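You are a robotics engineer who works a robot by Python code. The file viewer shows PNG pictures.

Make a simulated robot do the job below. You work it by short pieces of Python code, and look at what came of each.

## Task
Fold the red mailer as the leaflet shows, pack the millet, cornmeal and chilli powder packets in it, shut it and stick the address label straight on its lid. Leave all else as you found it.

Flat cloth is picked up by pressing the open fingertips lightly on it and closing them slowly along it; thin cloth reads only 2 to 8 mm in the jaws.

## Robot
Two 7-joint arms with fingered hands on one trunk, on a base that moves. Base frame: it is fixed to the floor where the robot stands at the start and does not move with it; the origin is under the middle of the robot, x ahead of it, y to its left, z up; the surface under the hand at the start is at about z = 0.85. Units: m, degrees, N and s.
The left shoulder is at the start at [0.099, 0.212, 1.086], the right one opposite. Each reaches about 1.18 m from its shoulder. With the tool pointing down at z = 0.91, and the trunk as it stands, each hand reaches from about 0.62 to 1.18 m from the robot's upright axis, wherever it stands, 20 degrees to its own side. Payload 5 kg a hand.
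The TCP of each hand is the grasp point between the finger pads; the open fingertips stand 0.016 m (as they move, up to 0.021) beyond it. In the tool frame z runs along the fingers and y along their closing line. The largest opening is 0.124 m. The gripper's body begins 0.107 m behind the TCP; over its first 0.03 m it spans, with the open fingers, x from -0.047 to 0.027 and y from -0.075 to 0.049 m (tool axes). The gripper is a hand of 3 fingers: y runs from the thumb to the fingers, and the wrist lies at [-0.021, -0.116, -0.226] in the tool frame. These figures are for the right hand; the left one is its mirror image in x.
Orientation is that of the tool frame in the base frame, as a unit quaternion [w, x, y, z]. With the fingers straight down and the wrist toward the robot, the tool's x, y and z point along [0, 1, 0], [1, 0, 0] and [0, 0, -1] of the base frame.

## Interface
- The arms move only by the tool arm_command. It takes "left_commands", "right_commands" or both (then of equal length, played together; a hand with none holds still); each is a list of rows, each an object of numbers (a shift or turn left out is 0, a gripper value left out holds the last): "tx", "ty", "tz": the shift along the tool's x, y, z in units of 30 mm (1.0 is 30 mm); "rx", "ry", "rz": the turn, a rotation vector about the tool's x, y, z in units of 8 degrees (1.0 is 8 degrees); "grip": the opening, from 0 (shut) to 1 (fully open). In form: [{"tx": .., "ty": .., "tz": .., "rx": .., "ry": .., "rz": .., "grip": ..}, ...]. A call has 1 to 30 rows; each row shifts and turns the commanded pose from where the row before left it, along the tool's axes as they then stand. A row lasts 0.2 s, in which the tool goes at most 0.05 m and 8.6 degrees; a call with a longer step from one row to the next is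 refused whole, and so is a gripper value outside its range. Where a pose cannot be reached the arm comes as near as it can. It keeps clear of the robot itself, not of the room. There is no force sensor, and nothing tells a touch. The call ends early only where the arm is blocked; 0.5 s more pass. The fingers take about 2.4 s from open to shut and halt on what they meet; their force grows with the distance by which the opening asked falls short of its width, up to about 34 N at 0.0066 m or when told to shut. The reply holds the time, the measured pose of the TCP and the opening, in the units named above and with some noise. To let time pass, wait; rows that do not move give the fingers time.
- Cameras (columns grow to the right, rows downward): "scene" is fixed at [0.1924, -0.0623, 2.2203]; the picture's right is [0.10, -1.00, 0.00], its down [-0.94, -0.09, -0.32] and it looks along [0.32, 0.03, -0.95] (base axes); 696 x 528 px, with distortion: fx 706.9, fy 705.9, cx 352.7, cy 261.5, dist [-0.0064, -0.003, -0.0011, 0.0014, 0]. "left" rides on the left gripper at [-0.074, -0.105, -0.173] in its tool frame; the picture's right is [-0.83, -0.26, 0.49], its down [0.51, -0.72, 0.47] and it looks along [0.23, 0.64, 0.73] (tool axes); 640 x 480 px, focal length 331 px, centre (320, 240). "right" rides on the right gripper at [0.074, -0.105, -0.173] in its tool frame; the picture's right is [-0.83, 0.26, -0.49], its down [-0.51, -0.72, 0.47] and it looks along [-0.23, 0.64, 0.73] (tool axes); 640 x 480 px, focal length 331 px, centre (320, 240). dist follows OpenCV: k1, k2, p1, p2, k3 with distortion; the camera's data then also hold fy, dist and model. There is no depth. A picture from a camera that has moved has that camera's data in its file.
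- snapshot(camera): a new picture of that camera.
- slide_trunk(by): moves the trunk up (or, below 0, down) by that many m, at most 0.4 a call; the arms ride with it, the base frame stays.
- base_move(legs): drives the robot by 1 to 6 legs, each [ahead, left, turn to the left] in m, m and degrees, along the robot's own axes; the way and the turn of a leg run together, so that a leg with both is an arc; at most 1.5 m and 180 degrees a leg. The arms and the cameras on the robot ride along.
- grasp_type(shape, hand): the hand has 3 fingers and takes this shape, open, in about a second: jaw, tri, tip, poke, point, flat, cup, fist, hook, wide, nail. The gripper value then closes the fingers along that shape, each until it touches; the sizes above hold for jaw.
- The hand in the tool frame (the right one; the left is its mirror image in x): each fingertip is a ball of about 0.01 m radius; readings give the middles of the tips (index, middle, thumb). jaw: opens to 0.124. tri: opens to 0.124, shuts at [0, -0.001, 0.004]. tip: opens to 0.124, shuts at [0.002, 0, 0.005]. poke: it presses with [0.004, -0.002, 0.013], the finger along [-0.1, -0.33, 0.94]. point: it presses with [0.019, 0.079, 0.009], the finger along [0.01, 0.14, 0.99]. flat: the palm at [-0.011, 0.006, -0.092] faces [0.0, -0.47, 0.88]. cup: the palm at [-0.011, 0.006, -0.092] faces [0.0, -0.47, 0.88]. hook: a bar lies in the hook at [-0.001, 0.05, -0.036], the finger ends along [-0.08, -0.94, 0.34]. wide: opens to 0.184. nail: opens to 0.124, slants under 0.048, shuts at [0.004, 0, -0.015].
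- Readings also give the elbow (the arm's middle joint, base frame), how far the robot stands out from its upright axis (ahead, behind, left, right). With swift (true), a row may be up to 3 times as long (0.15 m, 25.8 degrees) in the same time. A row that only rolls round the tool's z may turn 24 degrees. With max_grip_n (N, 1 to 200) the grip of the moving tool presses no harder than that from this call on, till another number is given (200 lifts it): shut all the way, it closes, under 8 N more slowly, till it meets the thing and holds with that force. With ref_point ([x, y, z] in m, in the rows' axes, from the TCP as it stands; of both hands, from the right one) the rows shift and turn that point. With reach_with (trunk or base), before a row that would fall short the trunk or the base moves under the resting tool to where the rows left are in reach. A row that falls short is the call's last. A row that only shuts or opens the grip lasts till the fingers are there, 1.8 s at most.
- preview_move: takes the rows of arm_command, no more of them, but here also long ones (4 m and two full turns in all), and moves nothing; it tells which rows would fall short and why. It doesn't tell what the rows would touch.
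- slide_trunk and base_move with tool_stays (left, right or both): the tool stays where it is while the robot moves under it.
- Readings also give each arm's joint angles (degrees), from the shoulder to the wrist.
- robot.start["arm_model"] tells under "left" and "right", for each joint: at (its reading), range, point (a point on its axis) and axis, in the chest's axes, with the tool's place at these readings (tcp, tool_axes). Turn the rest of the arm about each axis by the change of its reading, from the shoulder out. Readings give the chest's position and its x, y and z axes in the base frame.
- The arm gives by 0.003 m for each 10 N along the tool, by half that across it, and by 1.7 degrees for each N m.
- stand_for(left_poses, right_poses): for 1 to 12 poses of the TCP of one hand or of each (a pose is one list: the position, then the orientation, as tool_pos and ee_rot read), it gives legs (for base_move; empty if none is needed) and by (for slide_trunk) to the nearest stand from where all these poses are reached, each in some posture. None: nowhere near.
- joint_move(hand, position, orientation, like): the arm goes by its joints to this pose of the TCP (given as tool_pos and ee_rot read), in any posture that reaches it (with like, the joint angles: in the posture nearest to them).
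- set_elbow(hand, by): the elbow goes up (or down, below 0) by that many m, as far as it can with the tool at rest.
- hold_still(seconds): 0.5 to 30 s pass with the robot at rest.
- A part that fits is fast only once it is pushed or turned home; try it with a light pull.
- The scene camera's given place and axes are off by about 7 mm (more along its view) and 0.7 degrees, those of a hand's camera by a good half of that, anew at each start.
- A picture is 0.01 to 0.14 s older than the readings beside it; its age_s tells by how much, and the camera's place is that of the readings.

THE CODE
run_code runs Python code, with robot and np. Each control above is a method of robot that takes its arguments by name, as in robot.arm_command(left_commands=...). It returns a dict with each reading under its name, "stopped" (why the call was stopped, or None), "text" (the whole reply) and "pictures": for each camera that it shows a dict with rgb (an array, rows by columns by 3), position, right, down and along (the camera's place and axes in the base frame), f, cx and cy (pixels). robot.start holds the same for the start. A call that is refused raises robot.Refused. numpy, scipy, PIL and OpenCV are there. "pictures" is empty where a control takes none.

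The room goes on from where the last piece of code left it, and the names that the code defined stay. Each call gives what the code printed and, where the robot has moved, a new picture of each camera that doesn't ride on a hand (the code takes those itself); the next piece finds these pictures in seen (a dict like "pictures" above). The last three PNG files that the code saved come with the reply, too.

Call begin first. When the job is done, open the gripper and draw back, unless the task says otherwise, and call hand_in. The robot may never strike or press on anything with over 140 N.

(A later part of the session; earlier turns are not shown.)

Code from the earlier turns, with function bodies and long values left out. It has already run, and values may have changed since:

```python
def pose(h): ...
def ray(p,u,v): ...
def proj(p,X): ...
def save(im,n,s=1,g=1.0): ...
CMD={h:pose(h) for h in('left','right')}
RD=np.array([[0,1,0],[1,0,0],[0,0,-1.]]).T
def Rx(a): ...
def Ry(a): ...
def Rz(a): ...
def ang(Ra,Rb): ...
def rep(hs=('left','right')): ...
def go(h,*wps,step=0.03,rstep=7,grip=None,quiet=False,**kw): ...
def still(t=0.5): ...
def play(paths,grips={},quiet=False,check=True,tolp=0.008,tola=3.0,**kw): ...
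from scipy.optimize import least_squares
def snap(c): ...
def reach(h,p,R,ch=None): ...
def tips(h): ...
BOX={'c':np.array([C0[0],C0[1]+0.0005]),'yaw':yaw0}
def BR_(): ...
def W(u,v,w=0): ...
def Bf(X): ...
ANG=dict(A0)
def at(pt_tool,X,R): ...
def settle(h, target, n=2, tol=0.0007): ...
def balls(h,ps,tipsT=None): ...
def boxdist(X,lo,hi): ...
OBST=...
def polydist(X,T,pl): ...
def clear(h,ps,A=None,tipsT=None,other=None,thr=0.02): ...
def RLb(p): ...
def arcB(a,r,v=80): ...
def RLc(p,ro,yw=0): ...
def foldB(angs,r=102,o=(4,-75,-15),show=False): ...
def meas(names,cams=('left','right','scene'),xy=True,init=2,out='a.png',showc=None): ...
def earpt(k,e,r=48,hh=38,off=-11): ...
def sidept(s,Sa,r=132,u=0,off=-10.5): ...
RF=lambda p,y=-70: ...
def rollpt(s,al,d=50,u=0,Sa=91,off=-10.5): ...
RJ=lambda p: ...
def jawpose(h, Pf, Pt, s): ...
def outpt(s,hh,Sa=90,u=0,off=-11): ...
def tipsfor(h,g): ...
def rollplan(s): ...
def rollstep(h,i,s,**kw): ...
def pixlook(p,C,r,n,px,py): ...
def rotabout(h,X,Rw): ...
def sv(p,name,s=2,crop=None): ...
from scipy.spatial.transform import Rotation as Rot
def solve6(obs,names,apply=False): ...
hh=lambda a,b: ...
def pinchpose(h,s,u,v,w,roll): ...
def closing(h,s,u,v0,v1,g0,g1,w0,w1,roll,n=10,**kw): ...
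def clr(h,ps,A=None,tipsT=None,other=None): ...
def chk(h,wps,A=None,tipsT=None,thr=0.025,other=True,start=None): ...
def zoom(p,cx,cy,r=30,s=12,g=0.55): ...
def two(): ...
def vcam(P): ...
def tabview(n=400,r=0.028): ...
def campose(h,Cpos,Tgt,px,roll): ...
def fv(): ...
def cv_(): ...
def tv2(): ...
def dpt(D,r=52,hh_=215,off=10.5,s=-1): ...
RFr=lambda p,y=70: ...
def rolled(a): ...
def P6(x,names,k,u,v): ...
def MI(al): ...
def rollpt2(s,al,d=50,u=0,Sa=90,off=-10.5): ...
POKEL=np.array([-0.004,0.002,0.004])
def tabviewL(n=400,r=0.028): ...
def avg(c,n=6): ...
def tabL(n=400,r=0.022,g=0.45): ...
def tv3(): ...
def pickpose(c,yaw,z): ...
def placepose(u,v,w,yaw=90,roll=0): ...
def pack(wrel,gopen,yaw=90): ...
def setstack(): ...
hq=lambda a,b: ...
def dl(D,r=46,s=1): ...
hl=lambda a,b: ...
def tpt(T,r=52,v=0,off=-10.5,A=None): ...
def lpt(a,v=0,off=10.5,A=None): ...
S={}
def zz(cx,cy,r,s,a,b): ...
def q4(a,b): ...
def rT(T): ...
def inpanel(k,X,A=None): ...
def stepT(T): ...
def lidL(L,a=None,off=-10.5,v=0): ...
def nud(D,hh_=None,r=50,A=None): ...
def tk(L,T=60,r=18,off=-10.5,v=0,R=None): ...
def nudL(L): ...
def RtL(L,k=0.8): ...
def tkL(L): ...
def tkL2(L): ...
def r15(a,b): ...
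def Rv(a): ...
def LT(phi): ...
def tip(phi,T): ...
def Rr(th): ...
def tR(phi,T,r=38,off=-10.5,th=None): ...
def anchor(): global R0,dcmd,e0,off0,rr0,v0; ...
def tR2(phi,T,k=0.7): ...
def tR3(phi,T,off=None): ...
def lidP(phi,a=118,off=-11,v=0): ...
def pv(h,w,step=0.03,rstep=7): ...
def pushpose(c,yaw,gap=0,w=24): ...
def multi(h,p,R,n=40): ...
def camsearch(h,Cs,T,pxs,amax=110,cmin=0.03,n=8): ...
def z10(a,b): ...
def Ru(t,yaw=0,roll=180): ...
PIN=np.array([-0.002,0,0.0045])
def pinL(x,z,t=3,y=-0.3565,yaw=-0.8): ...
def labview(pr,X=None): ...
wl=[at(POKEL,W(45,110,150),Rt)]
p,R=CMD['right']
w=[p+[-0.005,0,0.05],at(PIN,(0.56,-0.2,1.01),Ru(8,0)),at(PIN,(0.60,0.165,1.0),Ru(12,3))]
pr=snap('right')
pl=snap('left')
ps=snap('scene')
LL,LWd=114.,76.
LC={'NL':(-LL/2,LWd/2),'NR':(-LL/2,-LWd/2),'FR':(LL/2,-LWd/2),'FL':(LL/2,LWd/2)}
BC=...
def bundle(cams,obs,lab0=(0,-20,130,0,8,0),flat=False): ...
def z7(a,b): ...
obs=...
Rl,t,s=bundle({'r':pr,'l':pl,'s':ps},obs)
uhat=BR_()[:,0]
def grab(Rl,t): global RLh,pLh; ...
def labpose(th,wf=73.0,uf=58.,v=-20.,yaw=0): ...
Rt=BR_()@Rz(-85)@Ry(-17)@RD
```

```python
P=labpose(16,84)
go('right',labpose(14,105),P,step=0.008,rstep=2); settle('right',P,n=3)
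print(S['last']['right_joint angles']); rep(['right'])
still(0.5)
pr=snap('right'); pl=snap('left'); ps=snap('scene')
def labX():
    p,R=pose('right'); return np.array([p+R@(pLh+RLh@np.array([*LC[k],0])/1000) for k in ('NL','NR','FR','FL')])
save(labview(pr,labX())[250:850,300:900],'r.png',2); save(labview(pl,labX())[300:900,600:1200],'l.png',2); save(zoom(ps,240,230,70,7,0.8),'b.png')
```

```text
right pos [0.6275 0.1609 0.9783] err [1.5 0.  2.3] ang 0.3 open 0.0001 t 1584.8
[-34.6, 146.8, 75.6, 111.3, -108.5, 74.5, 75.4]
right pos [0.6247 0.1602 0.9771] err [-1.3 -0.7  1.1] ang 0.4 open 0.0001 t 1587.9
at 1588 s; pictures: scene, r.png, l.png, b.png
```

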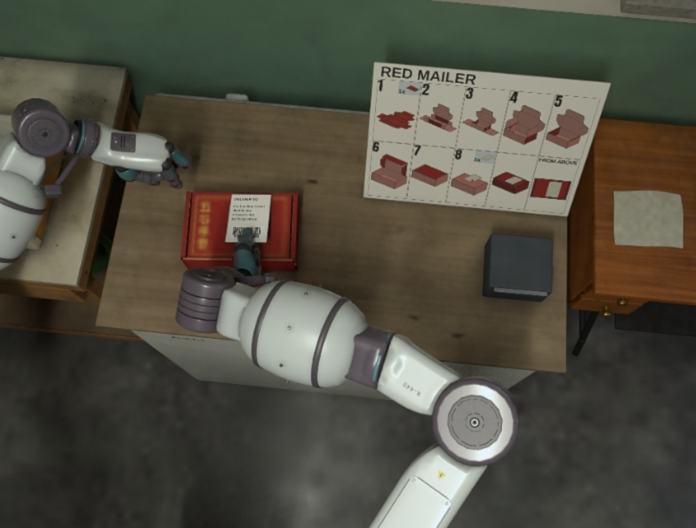

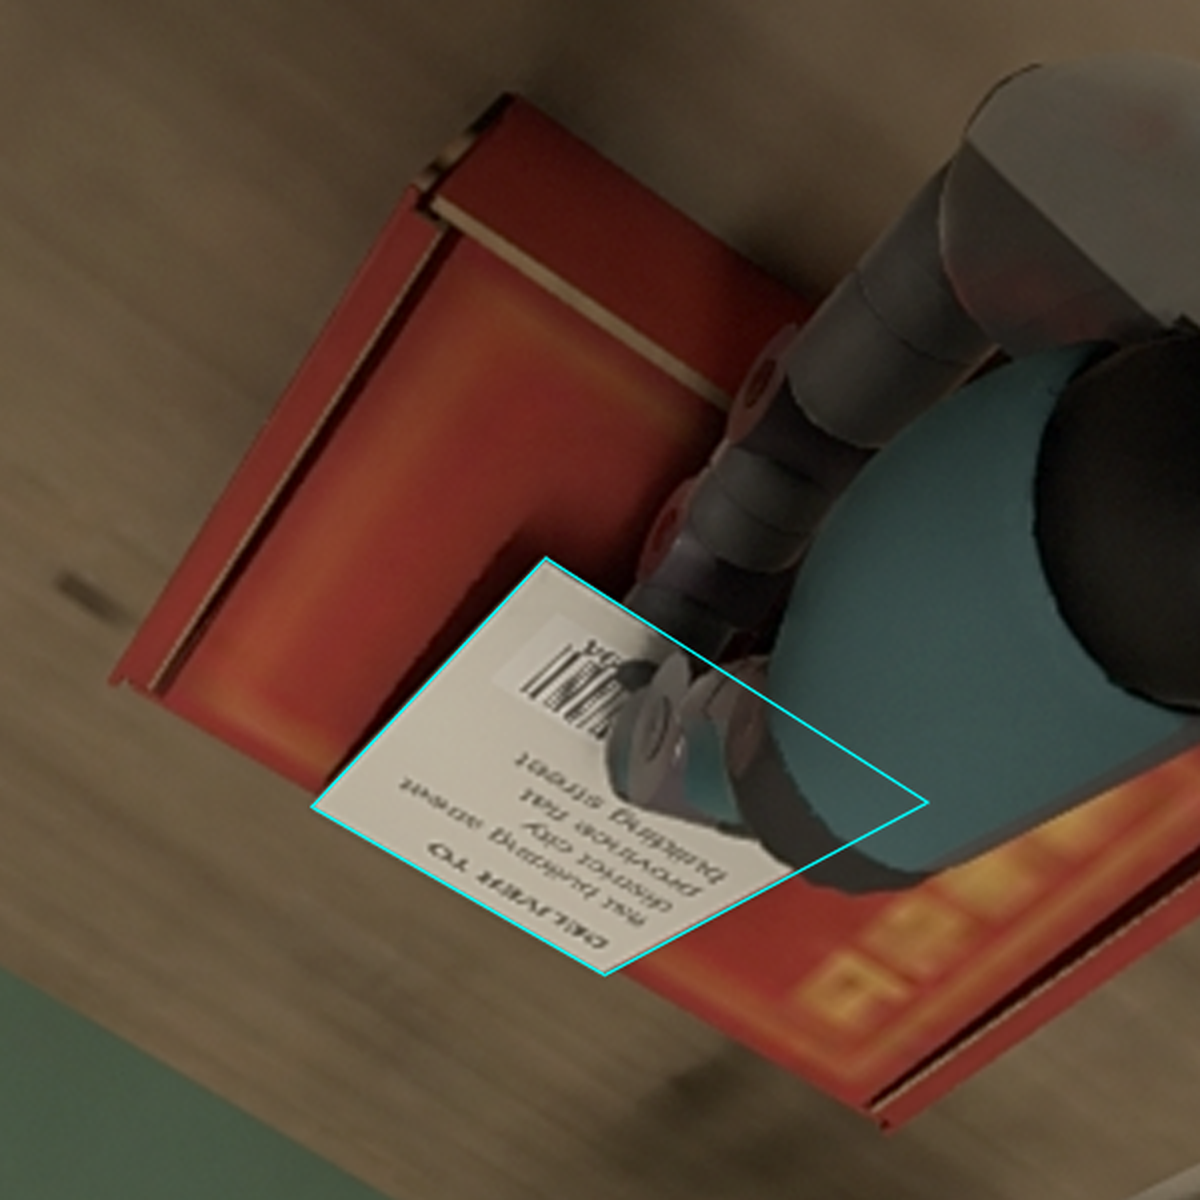

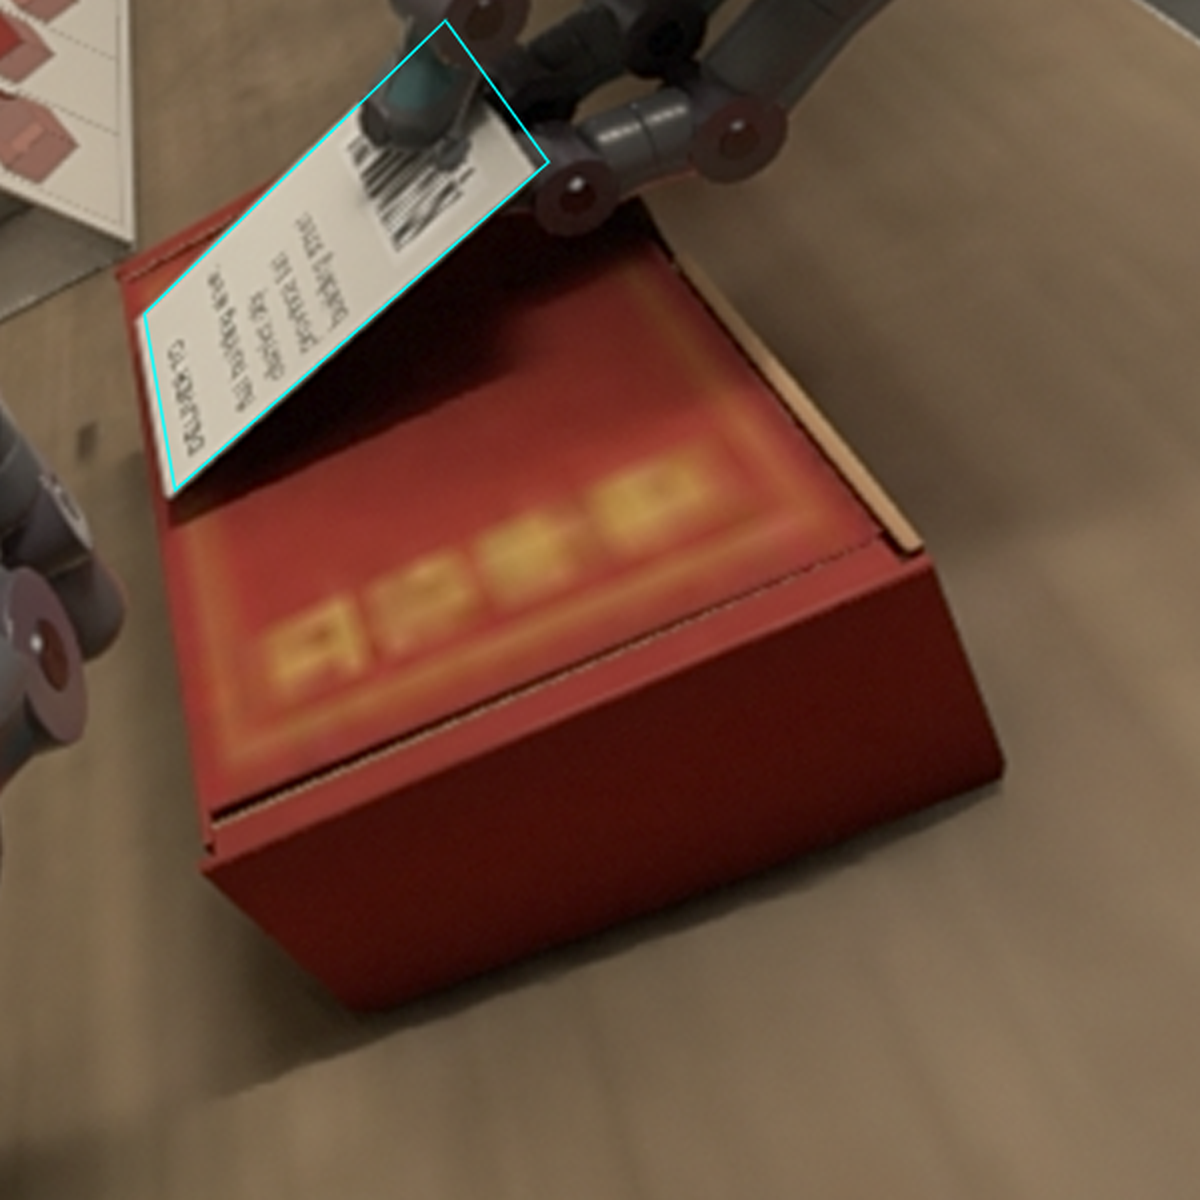

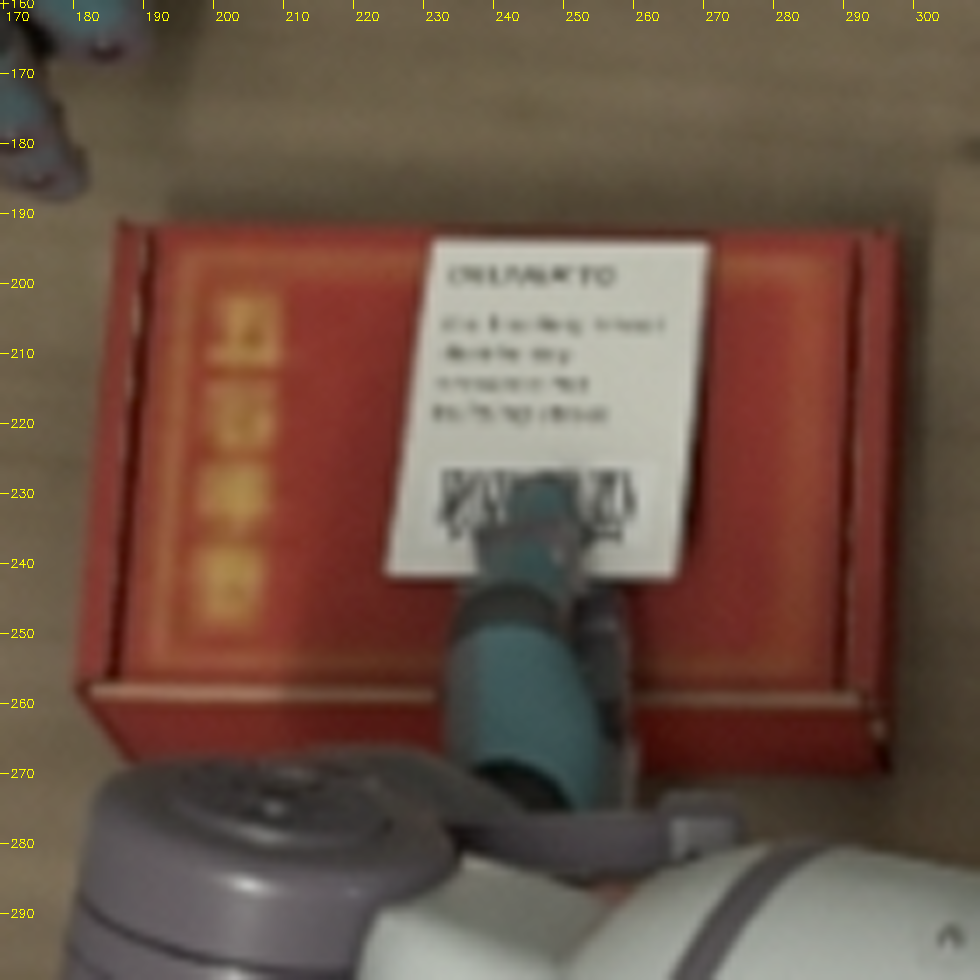

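```python
def cr(a,b,x0,y0): return hh(x0+(a+0.5)/2-0.5,y0+(b+0.5)/2-0.5)
r_=lambda a,b: cr(a,b,300,250); l_=lambda a,b: cr(a,b,600,300)
obs=[('r','NR',r_(546,560)),('r','FR',r_(314,807)),('r','FL',r_(604,971)),('r','tFR',r_(413,187)),('r','tBR',r_(108,682)),('r','tBL',r_(887,1134)),('r','bFR',r_(511,92)),
('l','FR',l_(137,320)),('l','FL',l_(168,498)),('l','NL',l_(544,165)),('l','tBR',l_(114,270)),('l','tBL',l_(201,871)),('l','tFL',l_(930,566)),('l','bFL',l_(1005,774)),('l','bBL',l_(364,1012)),
('s','FL',z7(433,238)),('s','FR',z7(711,242)),('s','NR',z7(676,578)),('s','NL',z7(385,575)),('s','tBL',z7(119,220)),('s','tBR',z7(899,230)),('s','tFL',z7(73,685)),('s','bFR',z7(892,772))]
Rl,t,s=bundle({'r':pr,'l':pl,'s':ps},obs,lab0=(3,-20,100,0,16,0))
p,R=pose('right')
# hubs of the middle finger seen by the left camera, on the finger's outer side plane
for nm,px in (('distal hub',l_(577,195)),('middle hub',l_(740,135))):
    o,d=ray(pl,*px); n=R[:,0]; k=((p+n*(-0.027))-o)@n/(d@n); X=o+k*d; print(nm,Bf(X).round(1),(R.T@(X-p)*1000).round(1))
print(Bf(tips('right')).round(1))
```

```text
box [0.666 0.187] 3.93 label uvw [  3.5 -20.1  99.5] roll,pitch,yaw [-0.23 16.3   0.07] rms 1.13
{'NL': [-51.3, 17.8, 115.3], 'NR': [-51.1, -58.2, 115.6], 'FR': [58.3, -58.0, 83.6], 'FL': [58.1, 18.0, 83.3]}
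distal hub [-56.    1.7  93.4] [-27.   21.1  -5.3]
middle hub [-91.8   0.5  85.9] [-27.   40.9 -36.1]
[[-41.4 -32.  104.6]
 [-41.2  -8.3 103.3]
 [-37.3 -22.8 118.7]]
at 1588 s; pictures: none, as the robot has not moved
```

```python
uhat=BR_()[:,0]; vhat=BR_()[:,1]
grab(Rl,t)
# keep the present command offset, so that only the change is commanded
pm,Rm=pose('right'); pc,Rc=CMD['right']
def labcmd(*a,**k):
    P=labpose(*a,**k); return (P[0]+(pc-pm),P[1]@Rm.T@Rc)
print(np.round((labcmd(16.3,83.5,58.2,-20)[0]-pc)*1000,1), ang(labcmd(16.3,83.5,58.2,-20)[1],Rc))
w=[labcmd(19,80),labcmd(19,76),labcmd(19,72.6)]
if pv('right',w): go('right',*w,step=0.002,rstep=1)
still(0.5); print(Bf(labX()).round(1))
def onlab(s,gap,th=19,v=-20):
    return W(58-s*np.cos(np.radians(th))+(10+gap)*np.sin(np.radians(th)),v,72.6+s*np.sin(np.radians(th))+(10+gap)*np.cos(np.radians(th)))
wl=[at(POKEL,W(48,-20,135),Rt),at(POKEL,onlab(15,0)+[0,0,0.010],Rt)]
chk('left',wl,thr=0.03); go('left',*wl,step=0.015); settle('left',wl[-1],n=3)
still(0.5); print(Bf(tips('left')[0]).round(1),Bf(onlab(15,0)).round(1))
pr=snap('right'); pl=snap('left'); ps=snap('scene')
save(labview(pr,labX())[300:900,300:900],'r.png',2); save(labview(pl,labX()),'l.png',1)
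```

```text
[-0.   0.2 -0. ] 0.2565663691908764
every row is in reach
right pos [0.6271 0.1609 0.9706] err [-0.2 -0.2  0.8] ang 0.3 open 0.0001 t 1590.4
[[-49.   18.2 109.5]
 [-48.8 -57.8 109. ]
 [ 59.2 -57.3  72.5]
 [ 59.   18.7  73. ]]
left path n=15: L:17(index2@14) B:25(index2@14) hand:58(index2/thumb2@14)
left pos [0.7163 0.1734 0.9623] err [-1.5 -0.6 -1.9] ang 0.4 open 0.0 t 1593.7
[ 46.3 -18.7  96.8] [ 47.1 -20.   86.9]
at 1597 s; pictures: scene, r.png, l.png
```

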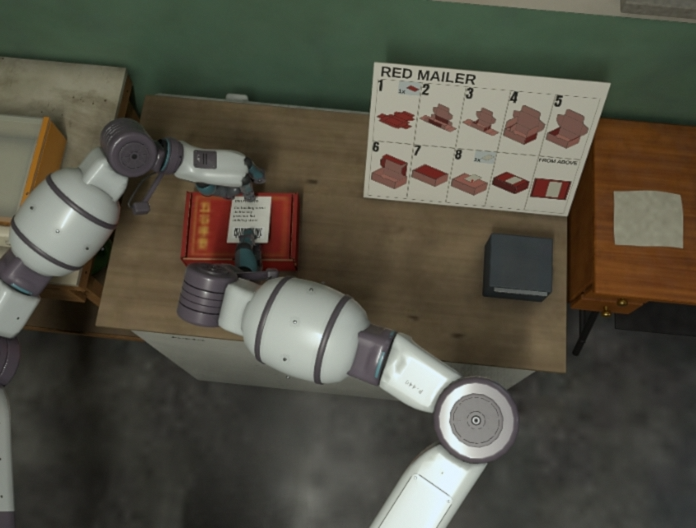

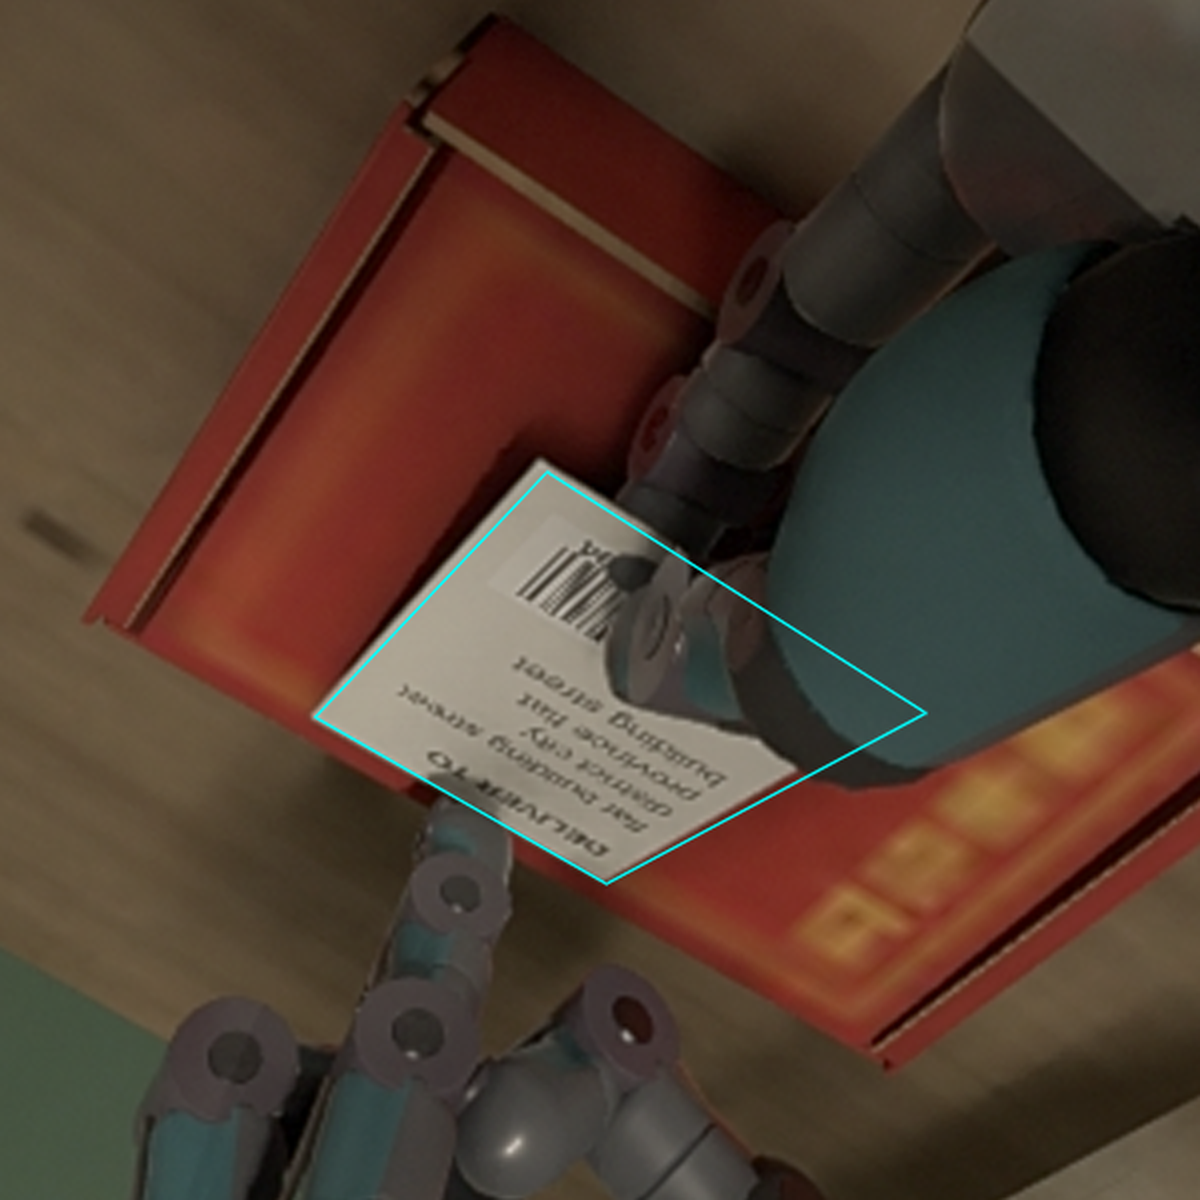

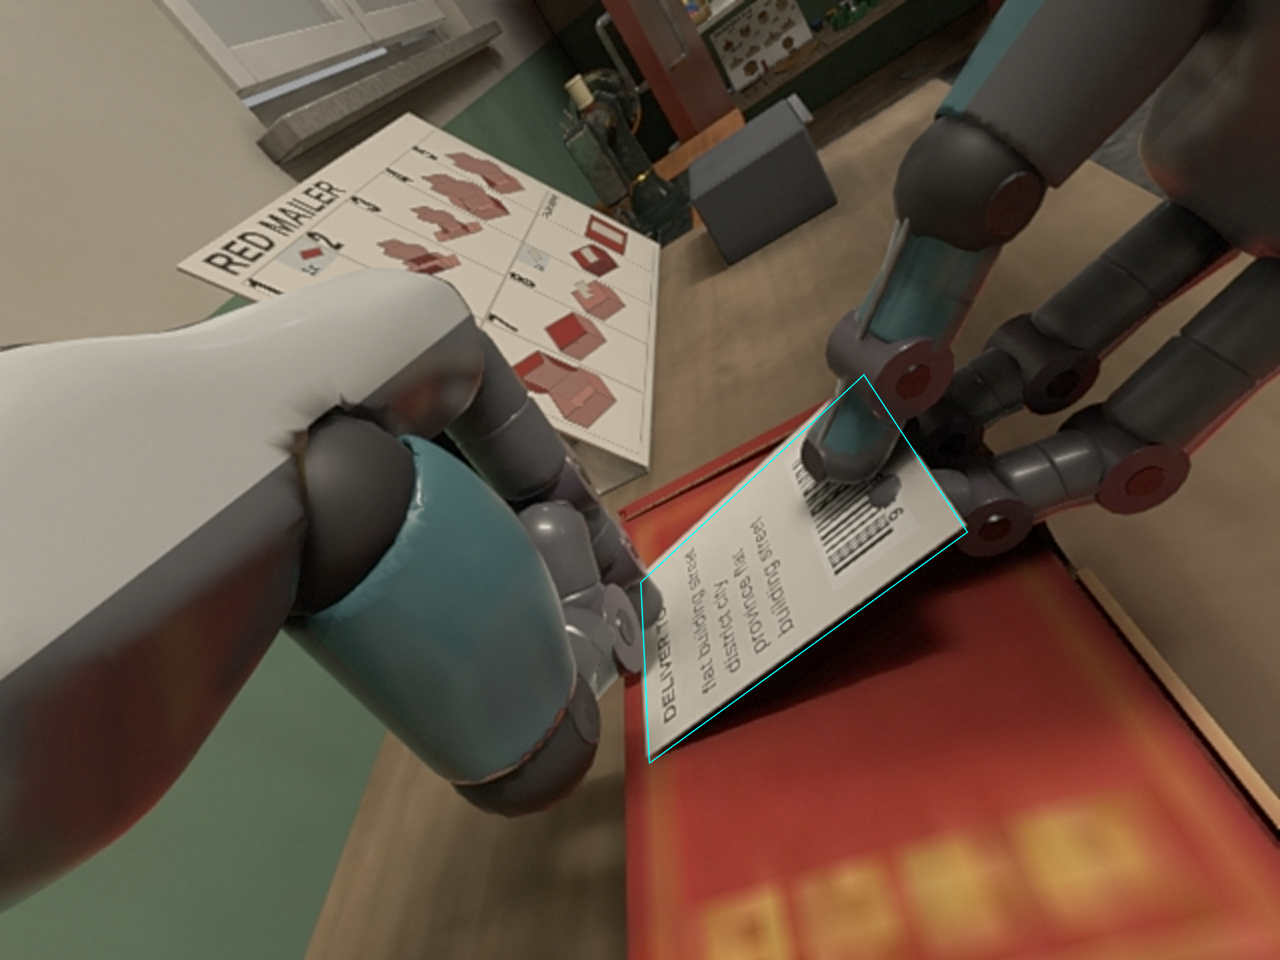

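```python
p,R=CMD['left']
for dz in (0.007,0.009,0.0105,0.012):
    go('left',p-[0,0,dz],step=0.003,quiet=True); print(dz,Bf(tips('left')[0]).round(1))
still(0.5)
pr0=snap('right'); pl0=snap('left')
p,R=CMD['right']
go('right',p+[0,0,0.001],p+[0,0,0.002],p+[0,0,0.003],step=0.002,grip=[0.04,0.07,0.07]); still(0.7)
print(S['last']['right_fingertips'],Bf(tips('right')).round(1).tolist(),Bf(tips('left')[0]).round(1))
pr=snap('right'); pl=snap('left')
save(np.hstack([labview(pr0)[400:850,350:800],labview(pr)[400:850,350:800]]),'r.png',1.6); save(np.hstack([labview(pl0)[350:850,600:1150],labview(pl)[350:850,600:1150]]),'l.png',1.4)
```

```text
0.007 [ 47.4 -19.9  90.5]
0.009 [ 48.1 -19.9  88.7]
0.0105 [ 49.3 -20.   87.5]
0.012 [ 47.8 -20.7  86.3]
right pos [0.6255 0.1605 0.9737] err [-1.8 -0.6  0.9] ang 0.4 open 0.0088 t 1602.3
[[0.0089, 0.0124, 0.0054], [-0.0158, 0.0144, 0.0052], [0.0003, -0.0154, 0.0043]] [[-42.0, -33.1, 97.1], [-43.4, -8.5, 94.0], [-32.2, -23.0, 122.5]] [ 47.6 -20.5  86.7]
at 1603 s; pictures: scene, r.png, l.png
```

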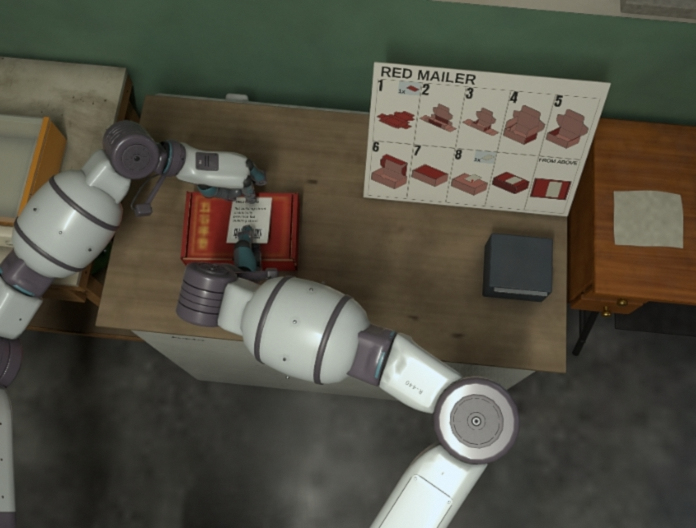

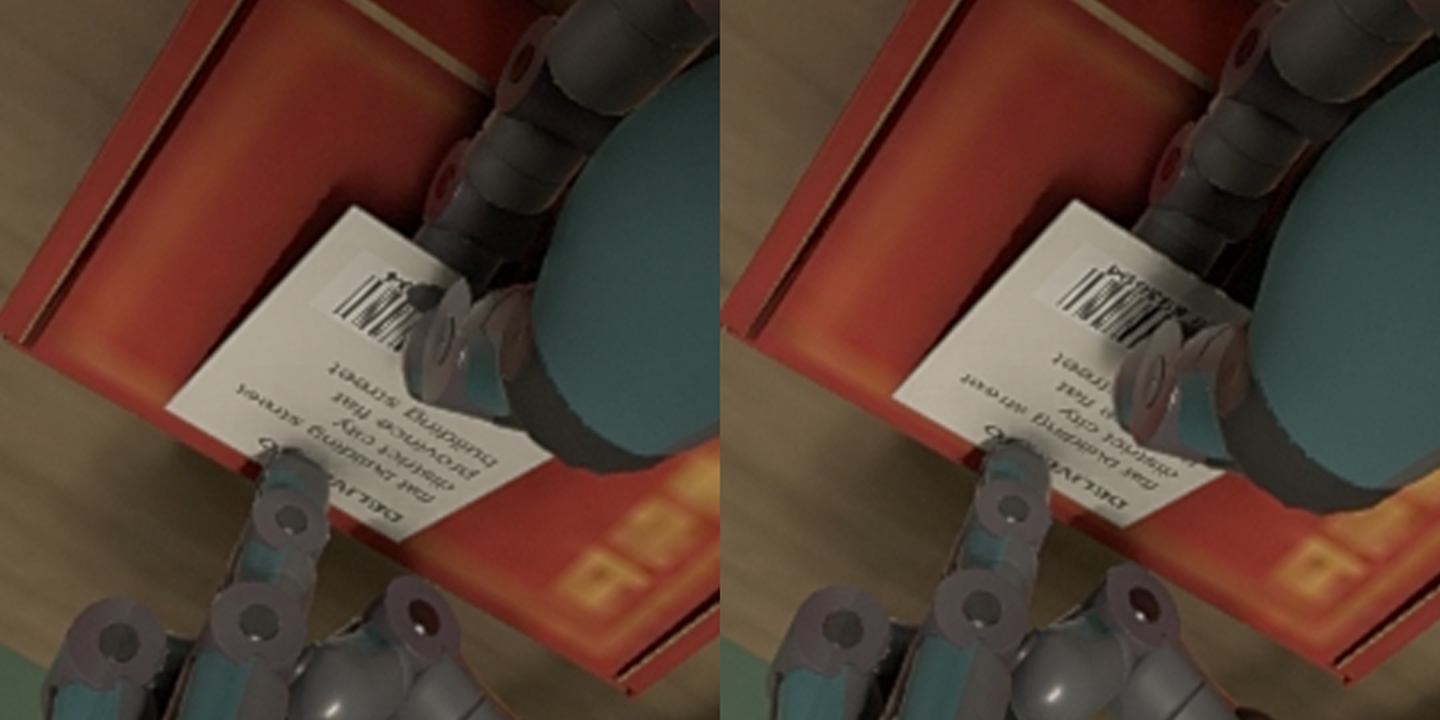

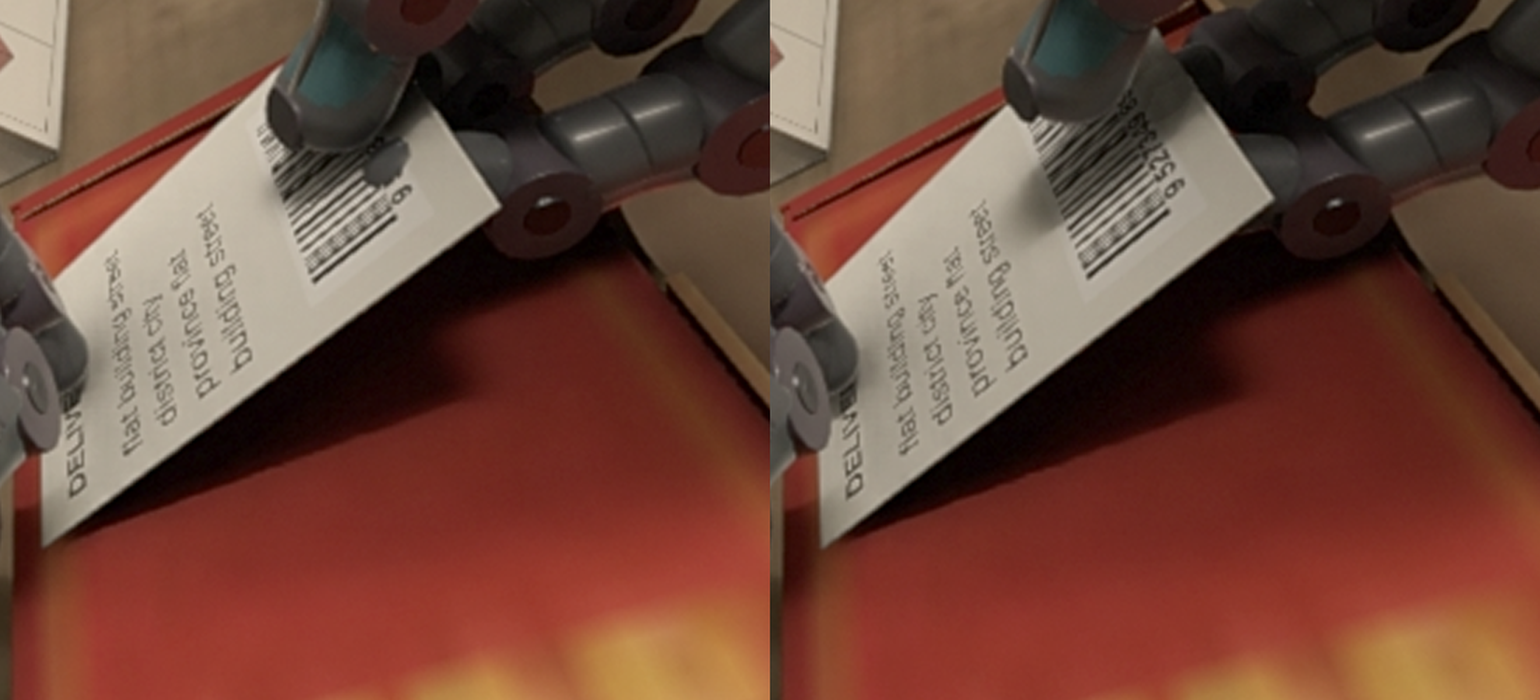

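```python
p,R=CMD['left']; go('left',p-[0,0,0.0015],step=0.002,quiet=True); still(0.5)
pl0=snap('left'); ps0=snap('scene')
p,R=CMD['right']
go('right',p-uhat*0.007,step=0.002); still(0.5)
pl=snap('left'); ps=snap('scene')
print(Bf(tips('left')[0]).round(1),Bf(tips('right')).round(1).tolist())
save(np.hstack([labview(pl0)[350:850,600:1150],labview(pl)[350:850,600:1150]]),'l.png',1.4); save(np.hstack([zoom(ps0,250,225,40,9,0.8),zoom(ps,250,225,40,9,0.8)]),'b.png')
```

```text
right pos [0.6189 0.1602 0.9737] err [-1.4 -0.4  0.9] ang 0.3 open 0.0092 t 1605.8
[ 48.  -19.7  85.9] [[-48.4, -33.4, 96.6], [-49.2, -8.9, 93.5], [-38.6, -23.2, 122.1]]
at 1606 s; pictures: scene, l.png, b.png
```

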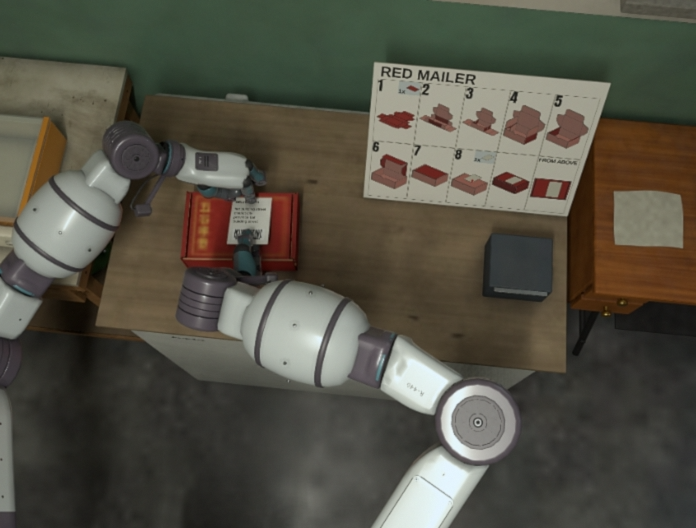

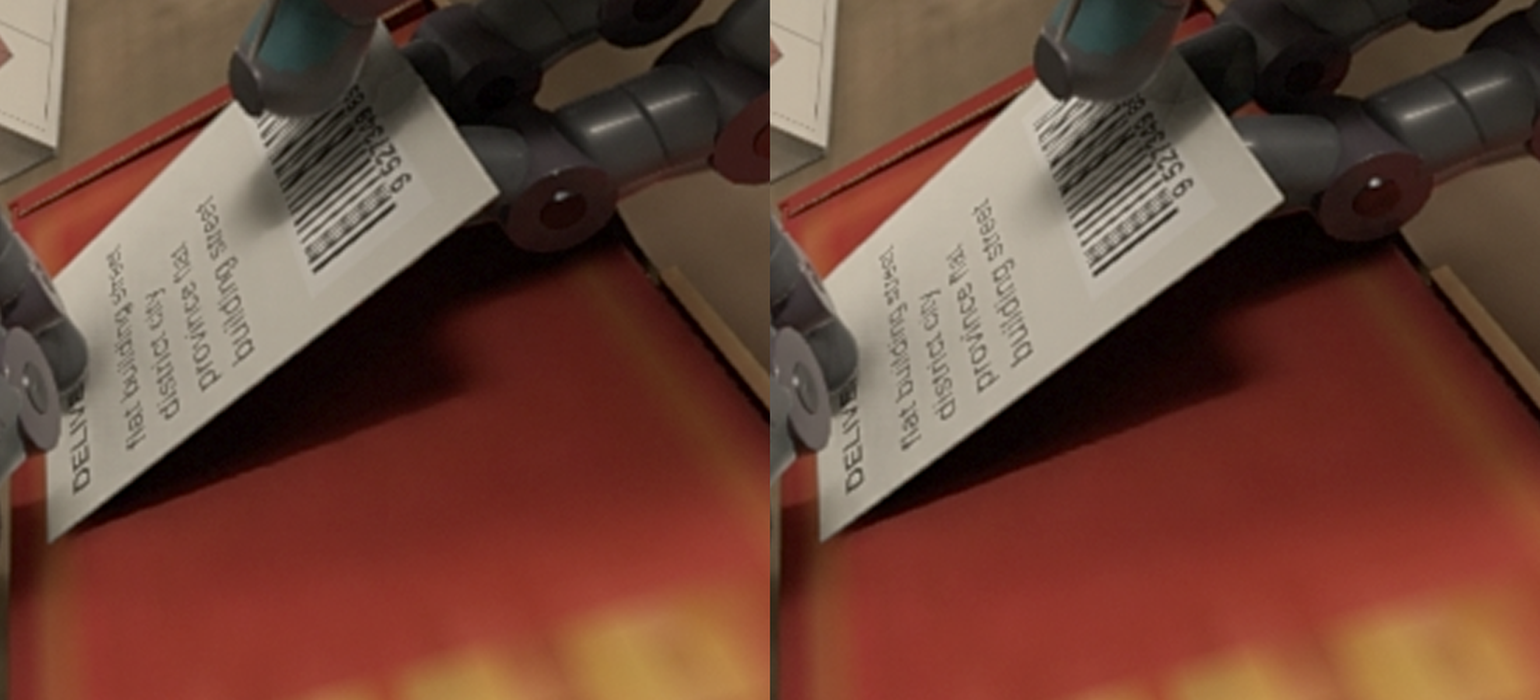

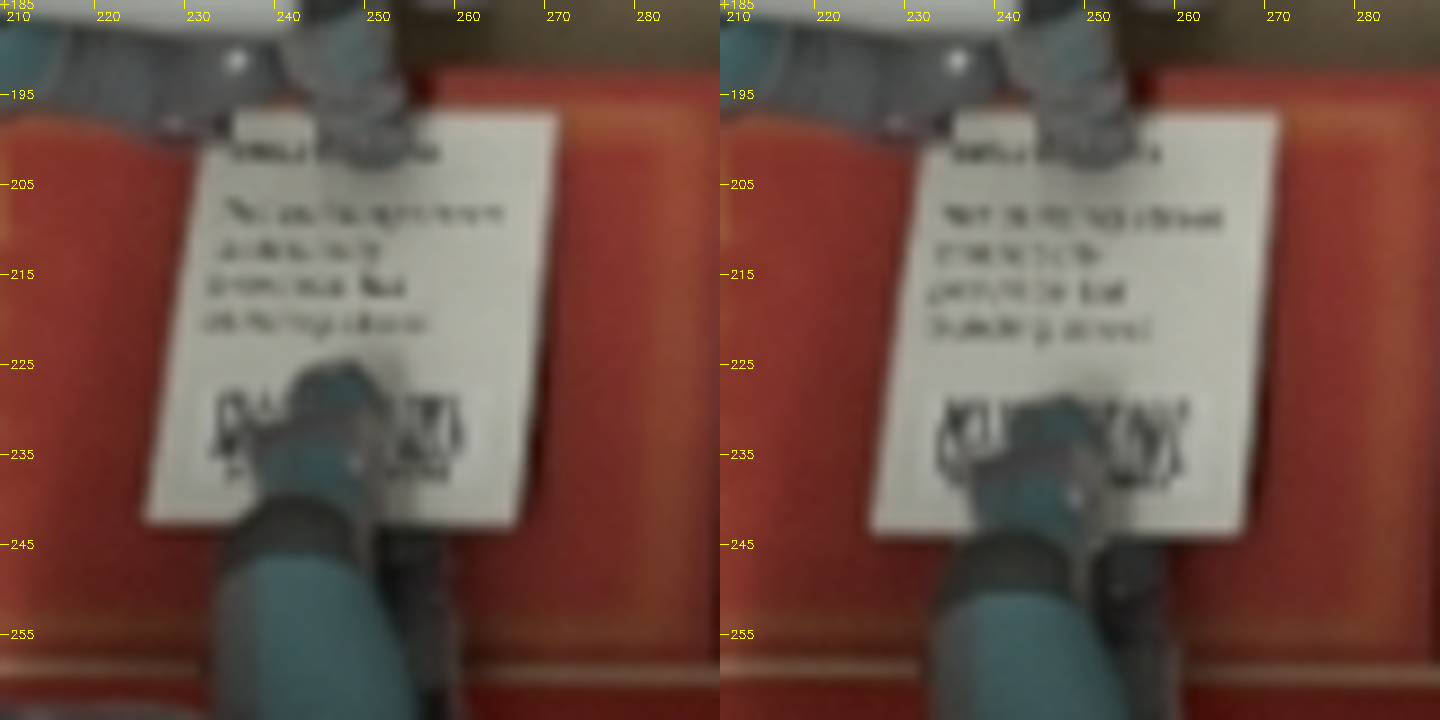

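```python
p,R=CMD['right']; q,RL_=CMD['left']
ds=np.arange(0.002,0.0301,0.002)
play({'right':[(p-uhat*d,R) for d in ds],'left':[(q-np.array([0,0,np.interp(d,[0,0.008,0.016,0.024],[0,0.0007,0.002,0.0042])]),RL_) for d in ds]})
still(1.0)
pl=snap('left'); pr=snap('right'); ps=snap('scene')
print(Bf(tips('left')[0]).round(1))
save(labview(pl),'l.png'); save(labview(pr),'r.png'); save(zoom(ps,240,230,70,7,0.8),'b.png')
```

```text
right pos [0.588  0.1573 0.9742] err [-2.4 -1.3  1.4] ang 0.2 open 0.009 t 1609.6
left pos [0.7186 0.1737 0.9488] err [ 0.8 -0.3  2.3] ang 0.3 open 0.0 t 1609.6
[ 47.  -19.1  81.5]
at 1611 s; pictures: scene, l.png, r.png, b.png
```

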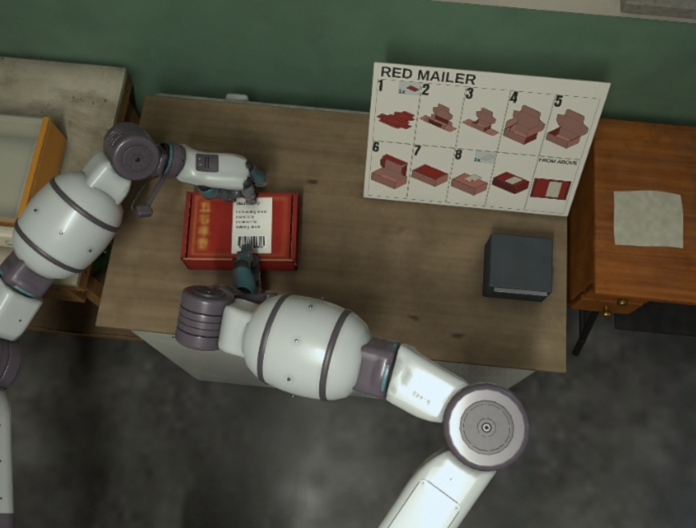

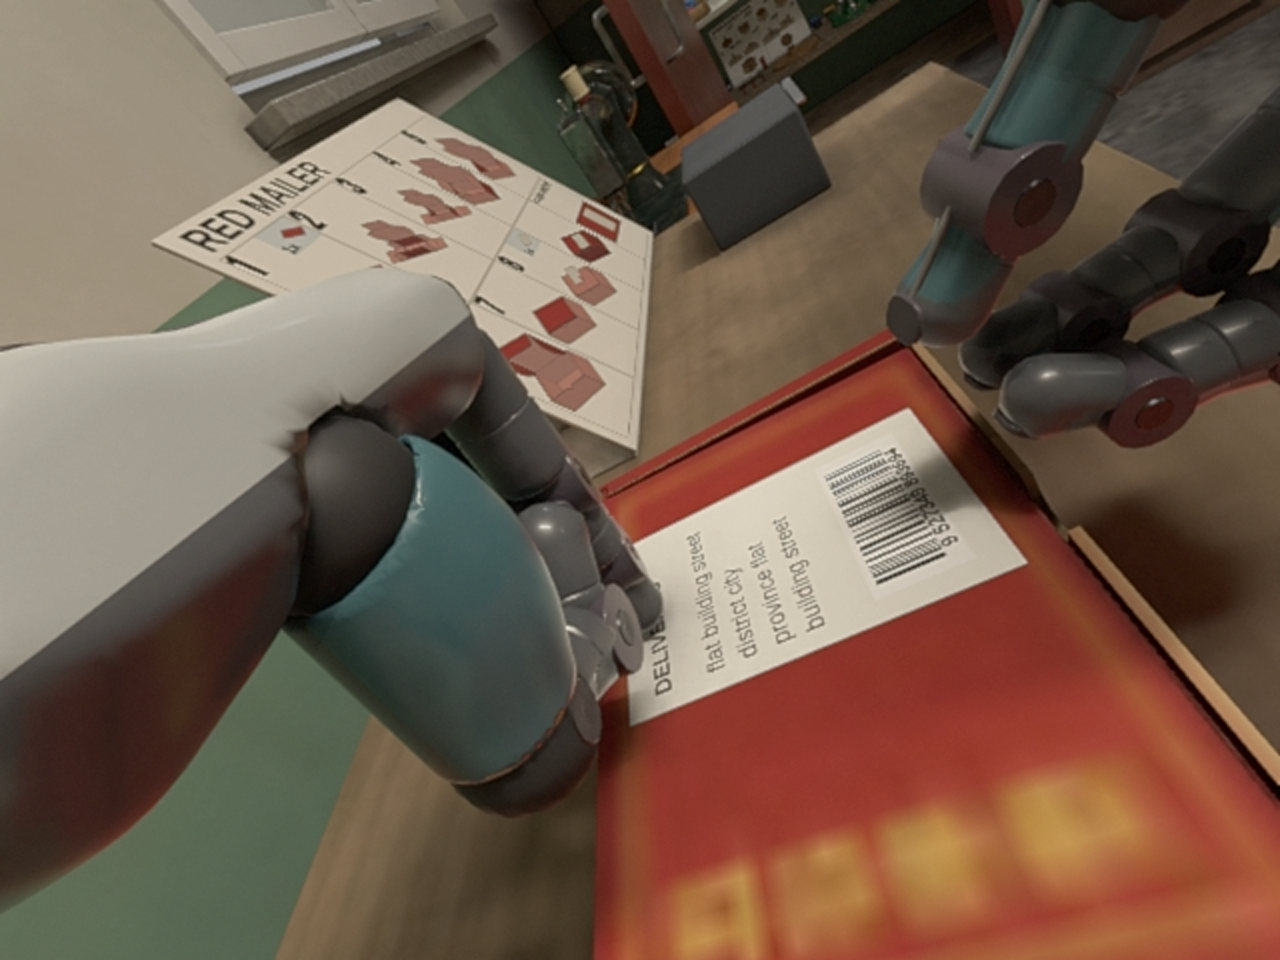

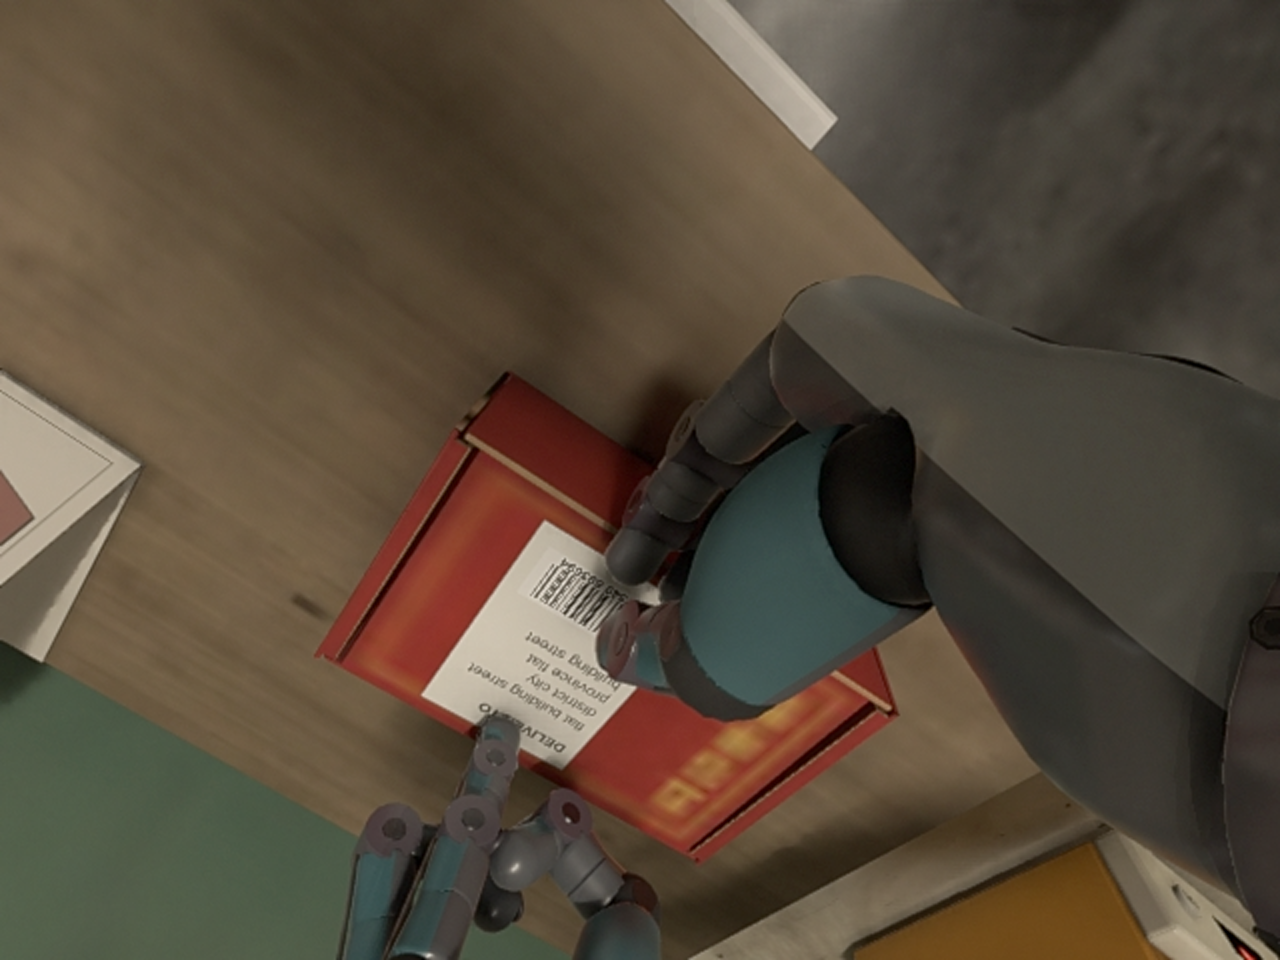

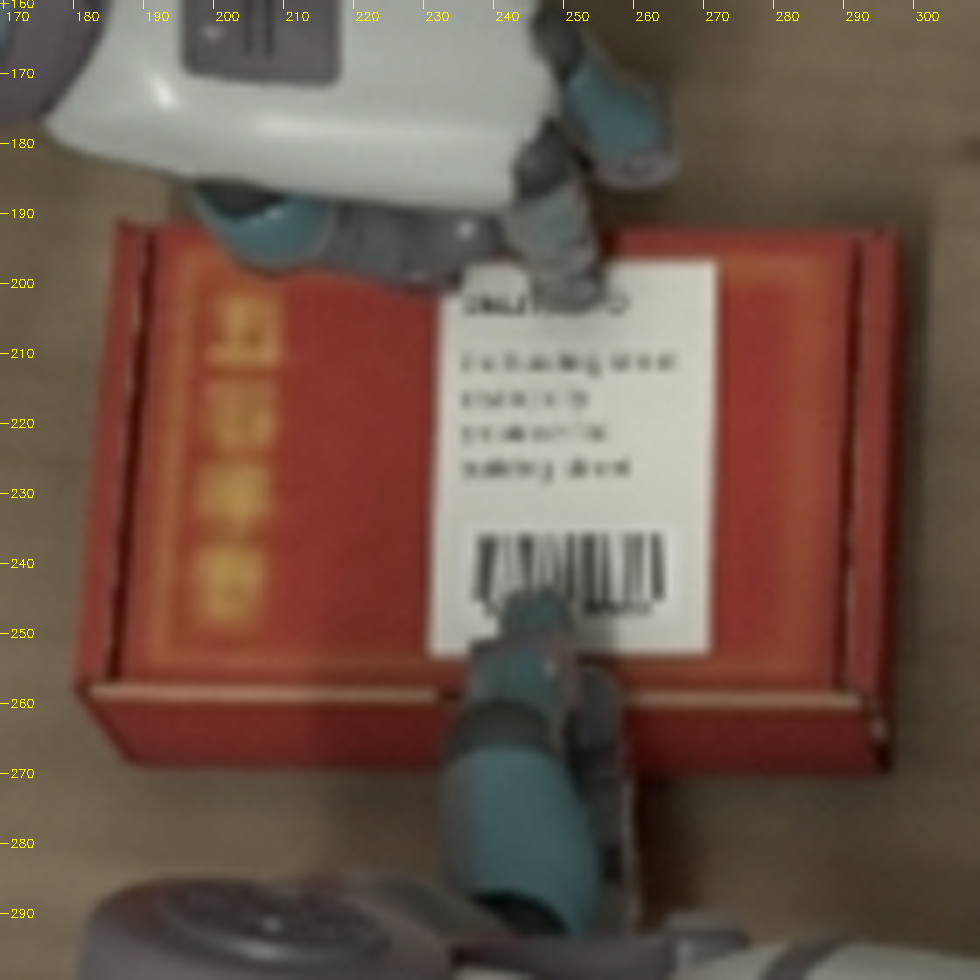

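```python
rep()
print(BOX)
```

```text
left pos [0.7187 0.1738 0.9487] err [ 0.9 -0.2  2.2] ang 0.3 open 0.0 t 1610.6
right pos [0.5881 0.1574 0.9741] err [-2.3 -1.2  1.3] ang 0.3 open 0.009 t 1610.6
{'c': array([0.666, 0.187]), 'yaw': np.float64(3.9334599902422607)}
at 1611 s; pictures: none, as the robot has not moved
```

```python
ps=snap('scene'); pr=snap('right'); pl=snap('left')
save(ps,'a.png',1.5,0.7); save(pr,'b.png',1.5,0.8); save(pl,'c.png',1.5,0.8)
P=CMD['right']; print(P, Bf(tips('right')).round(1))
w=[(P[0]+[-0.03,0,0.012],P[1]),(P[0]+[-0.05,-0.05,0.03],P[1])]
pv('right',w); chk('right',w)
```

```text
(array([0.5904, 0.1586, 0.9728]), array([[ 0.0872, -0.3877,  0.9177],
       [-0.9945, -0.088 ,  0.0573],
       [ 0.0585, -0.9176, -0.3932]])) [[-80.1 -33.2  95.3]
 [-81.1 -10.1  94.9]
 [-69.7 -23.6 122.6]]
every row is in reach
right path n=8: F:24(index2@0) hand:96(thumb2/thumb2@0)
at 1611 s; pictures: scene, a.png, b.png, c.png
```

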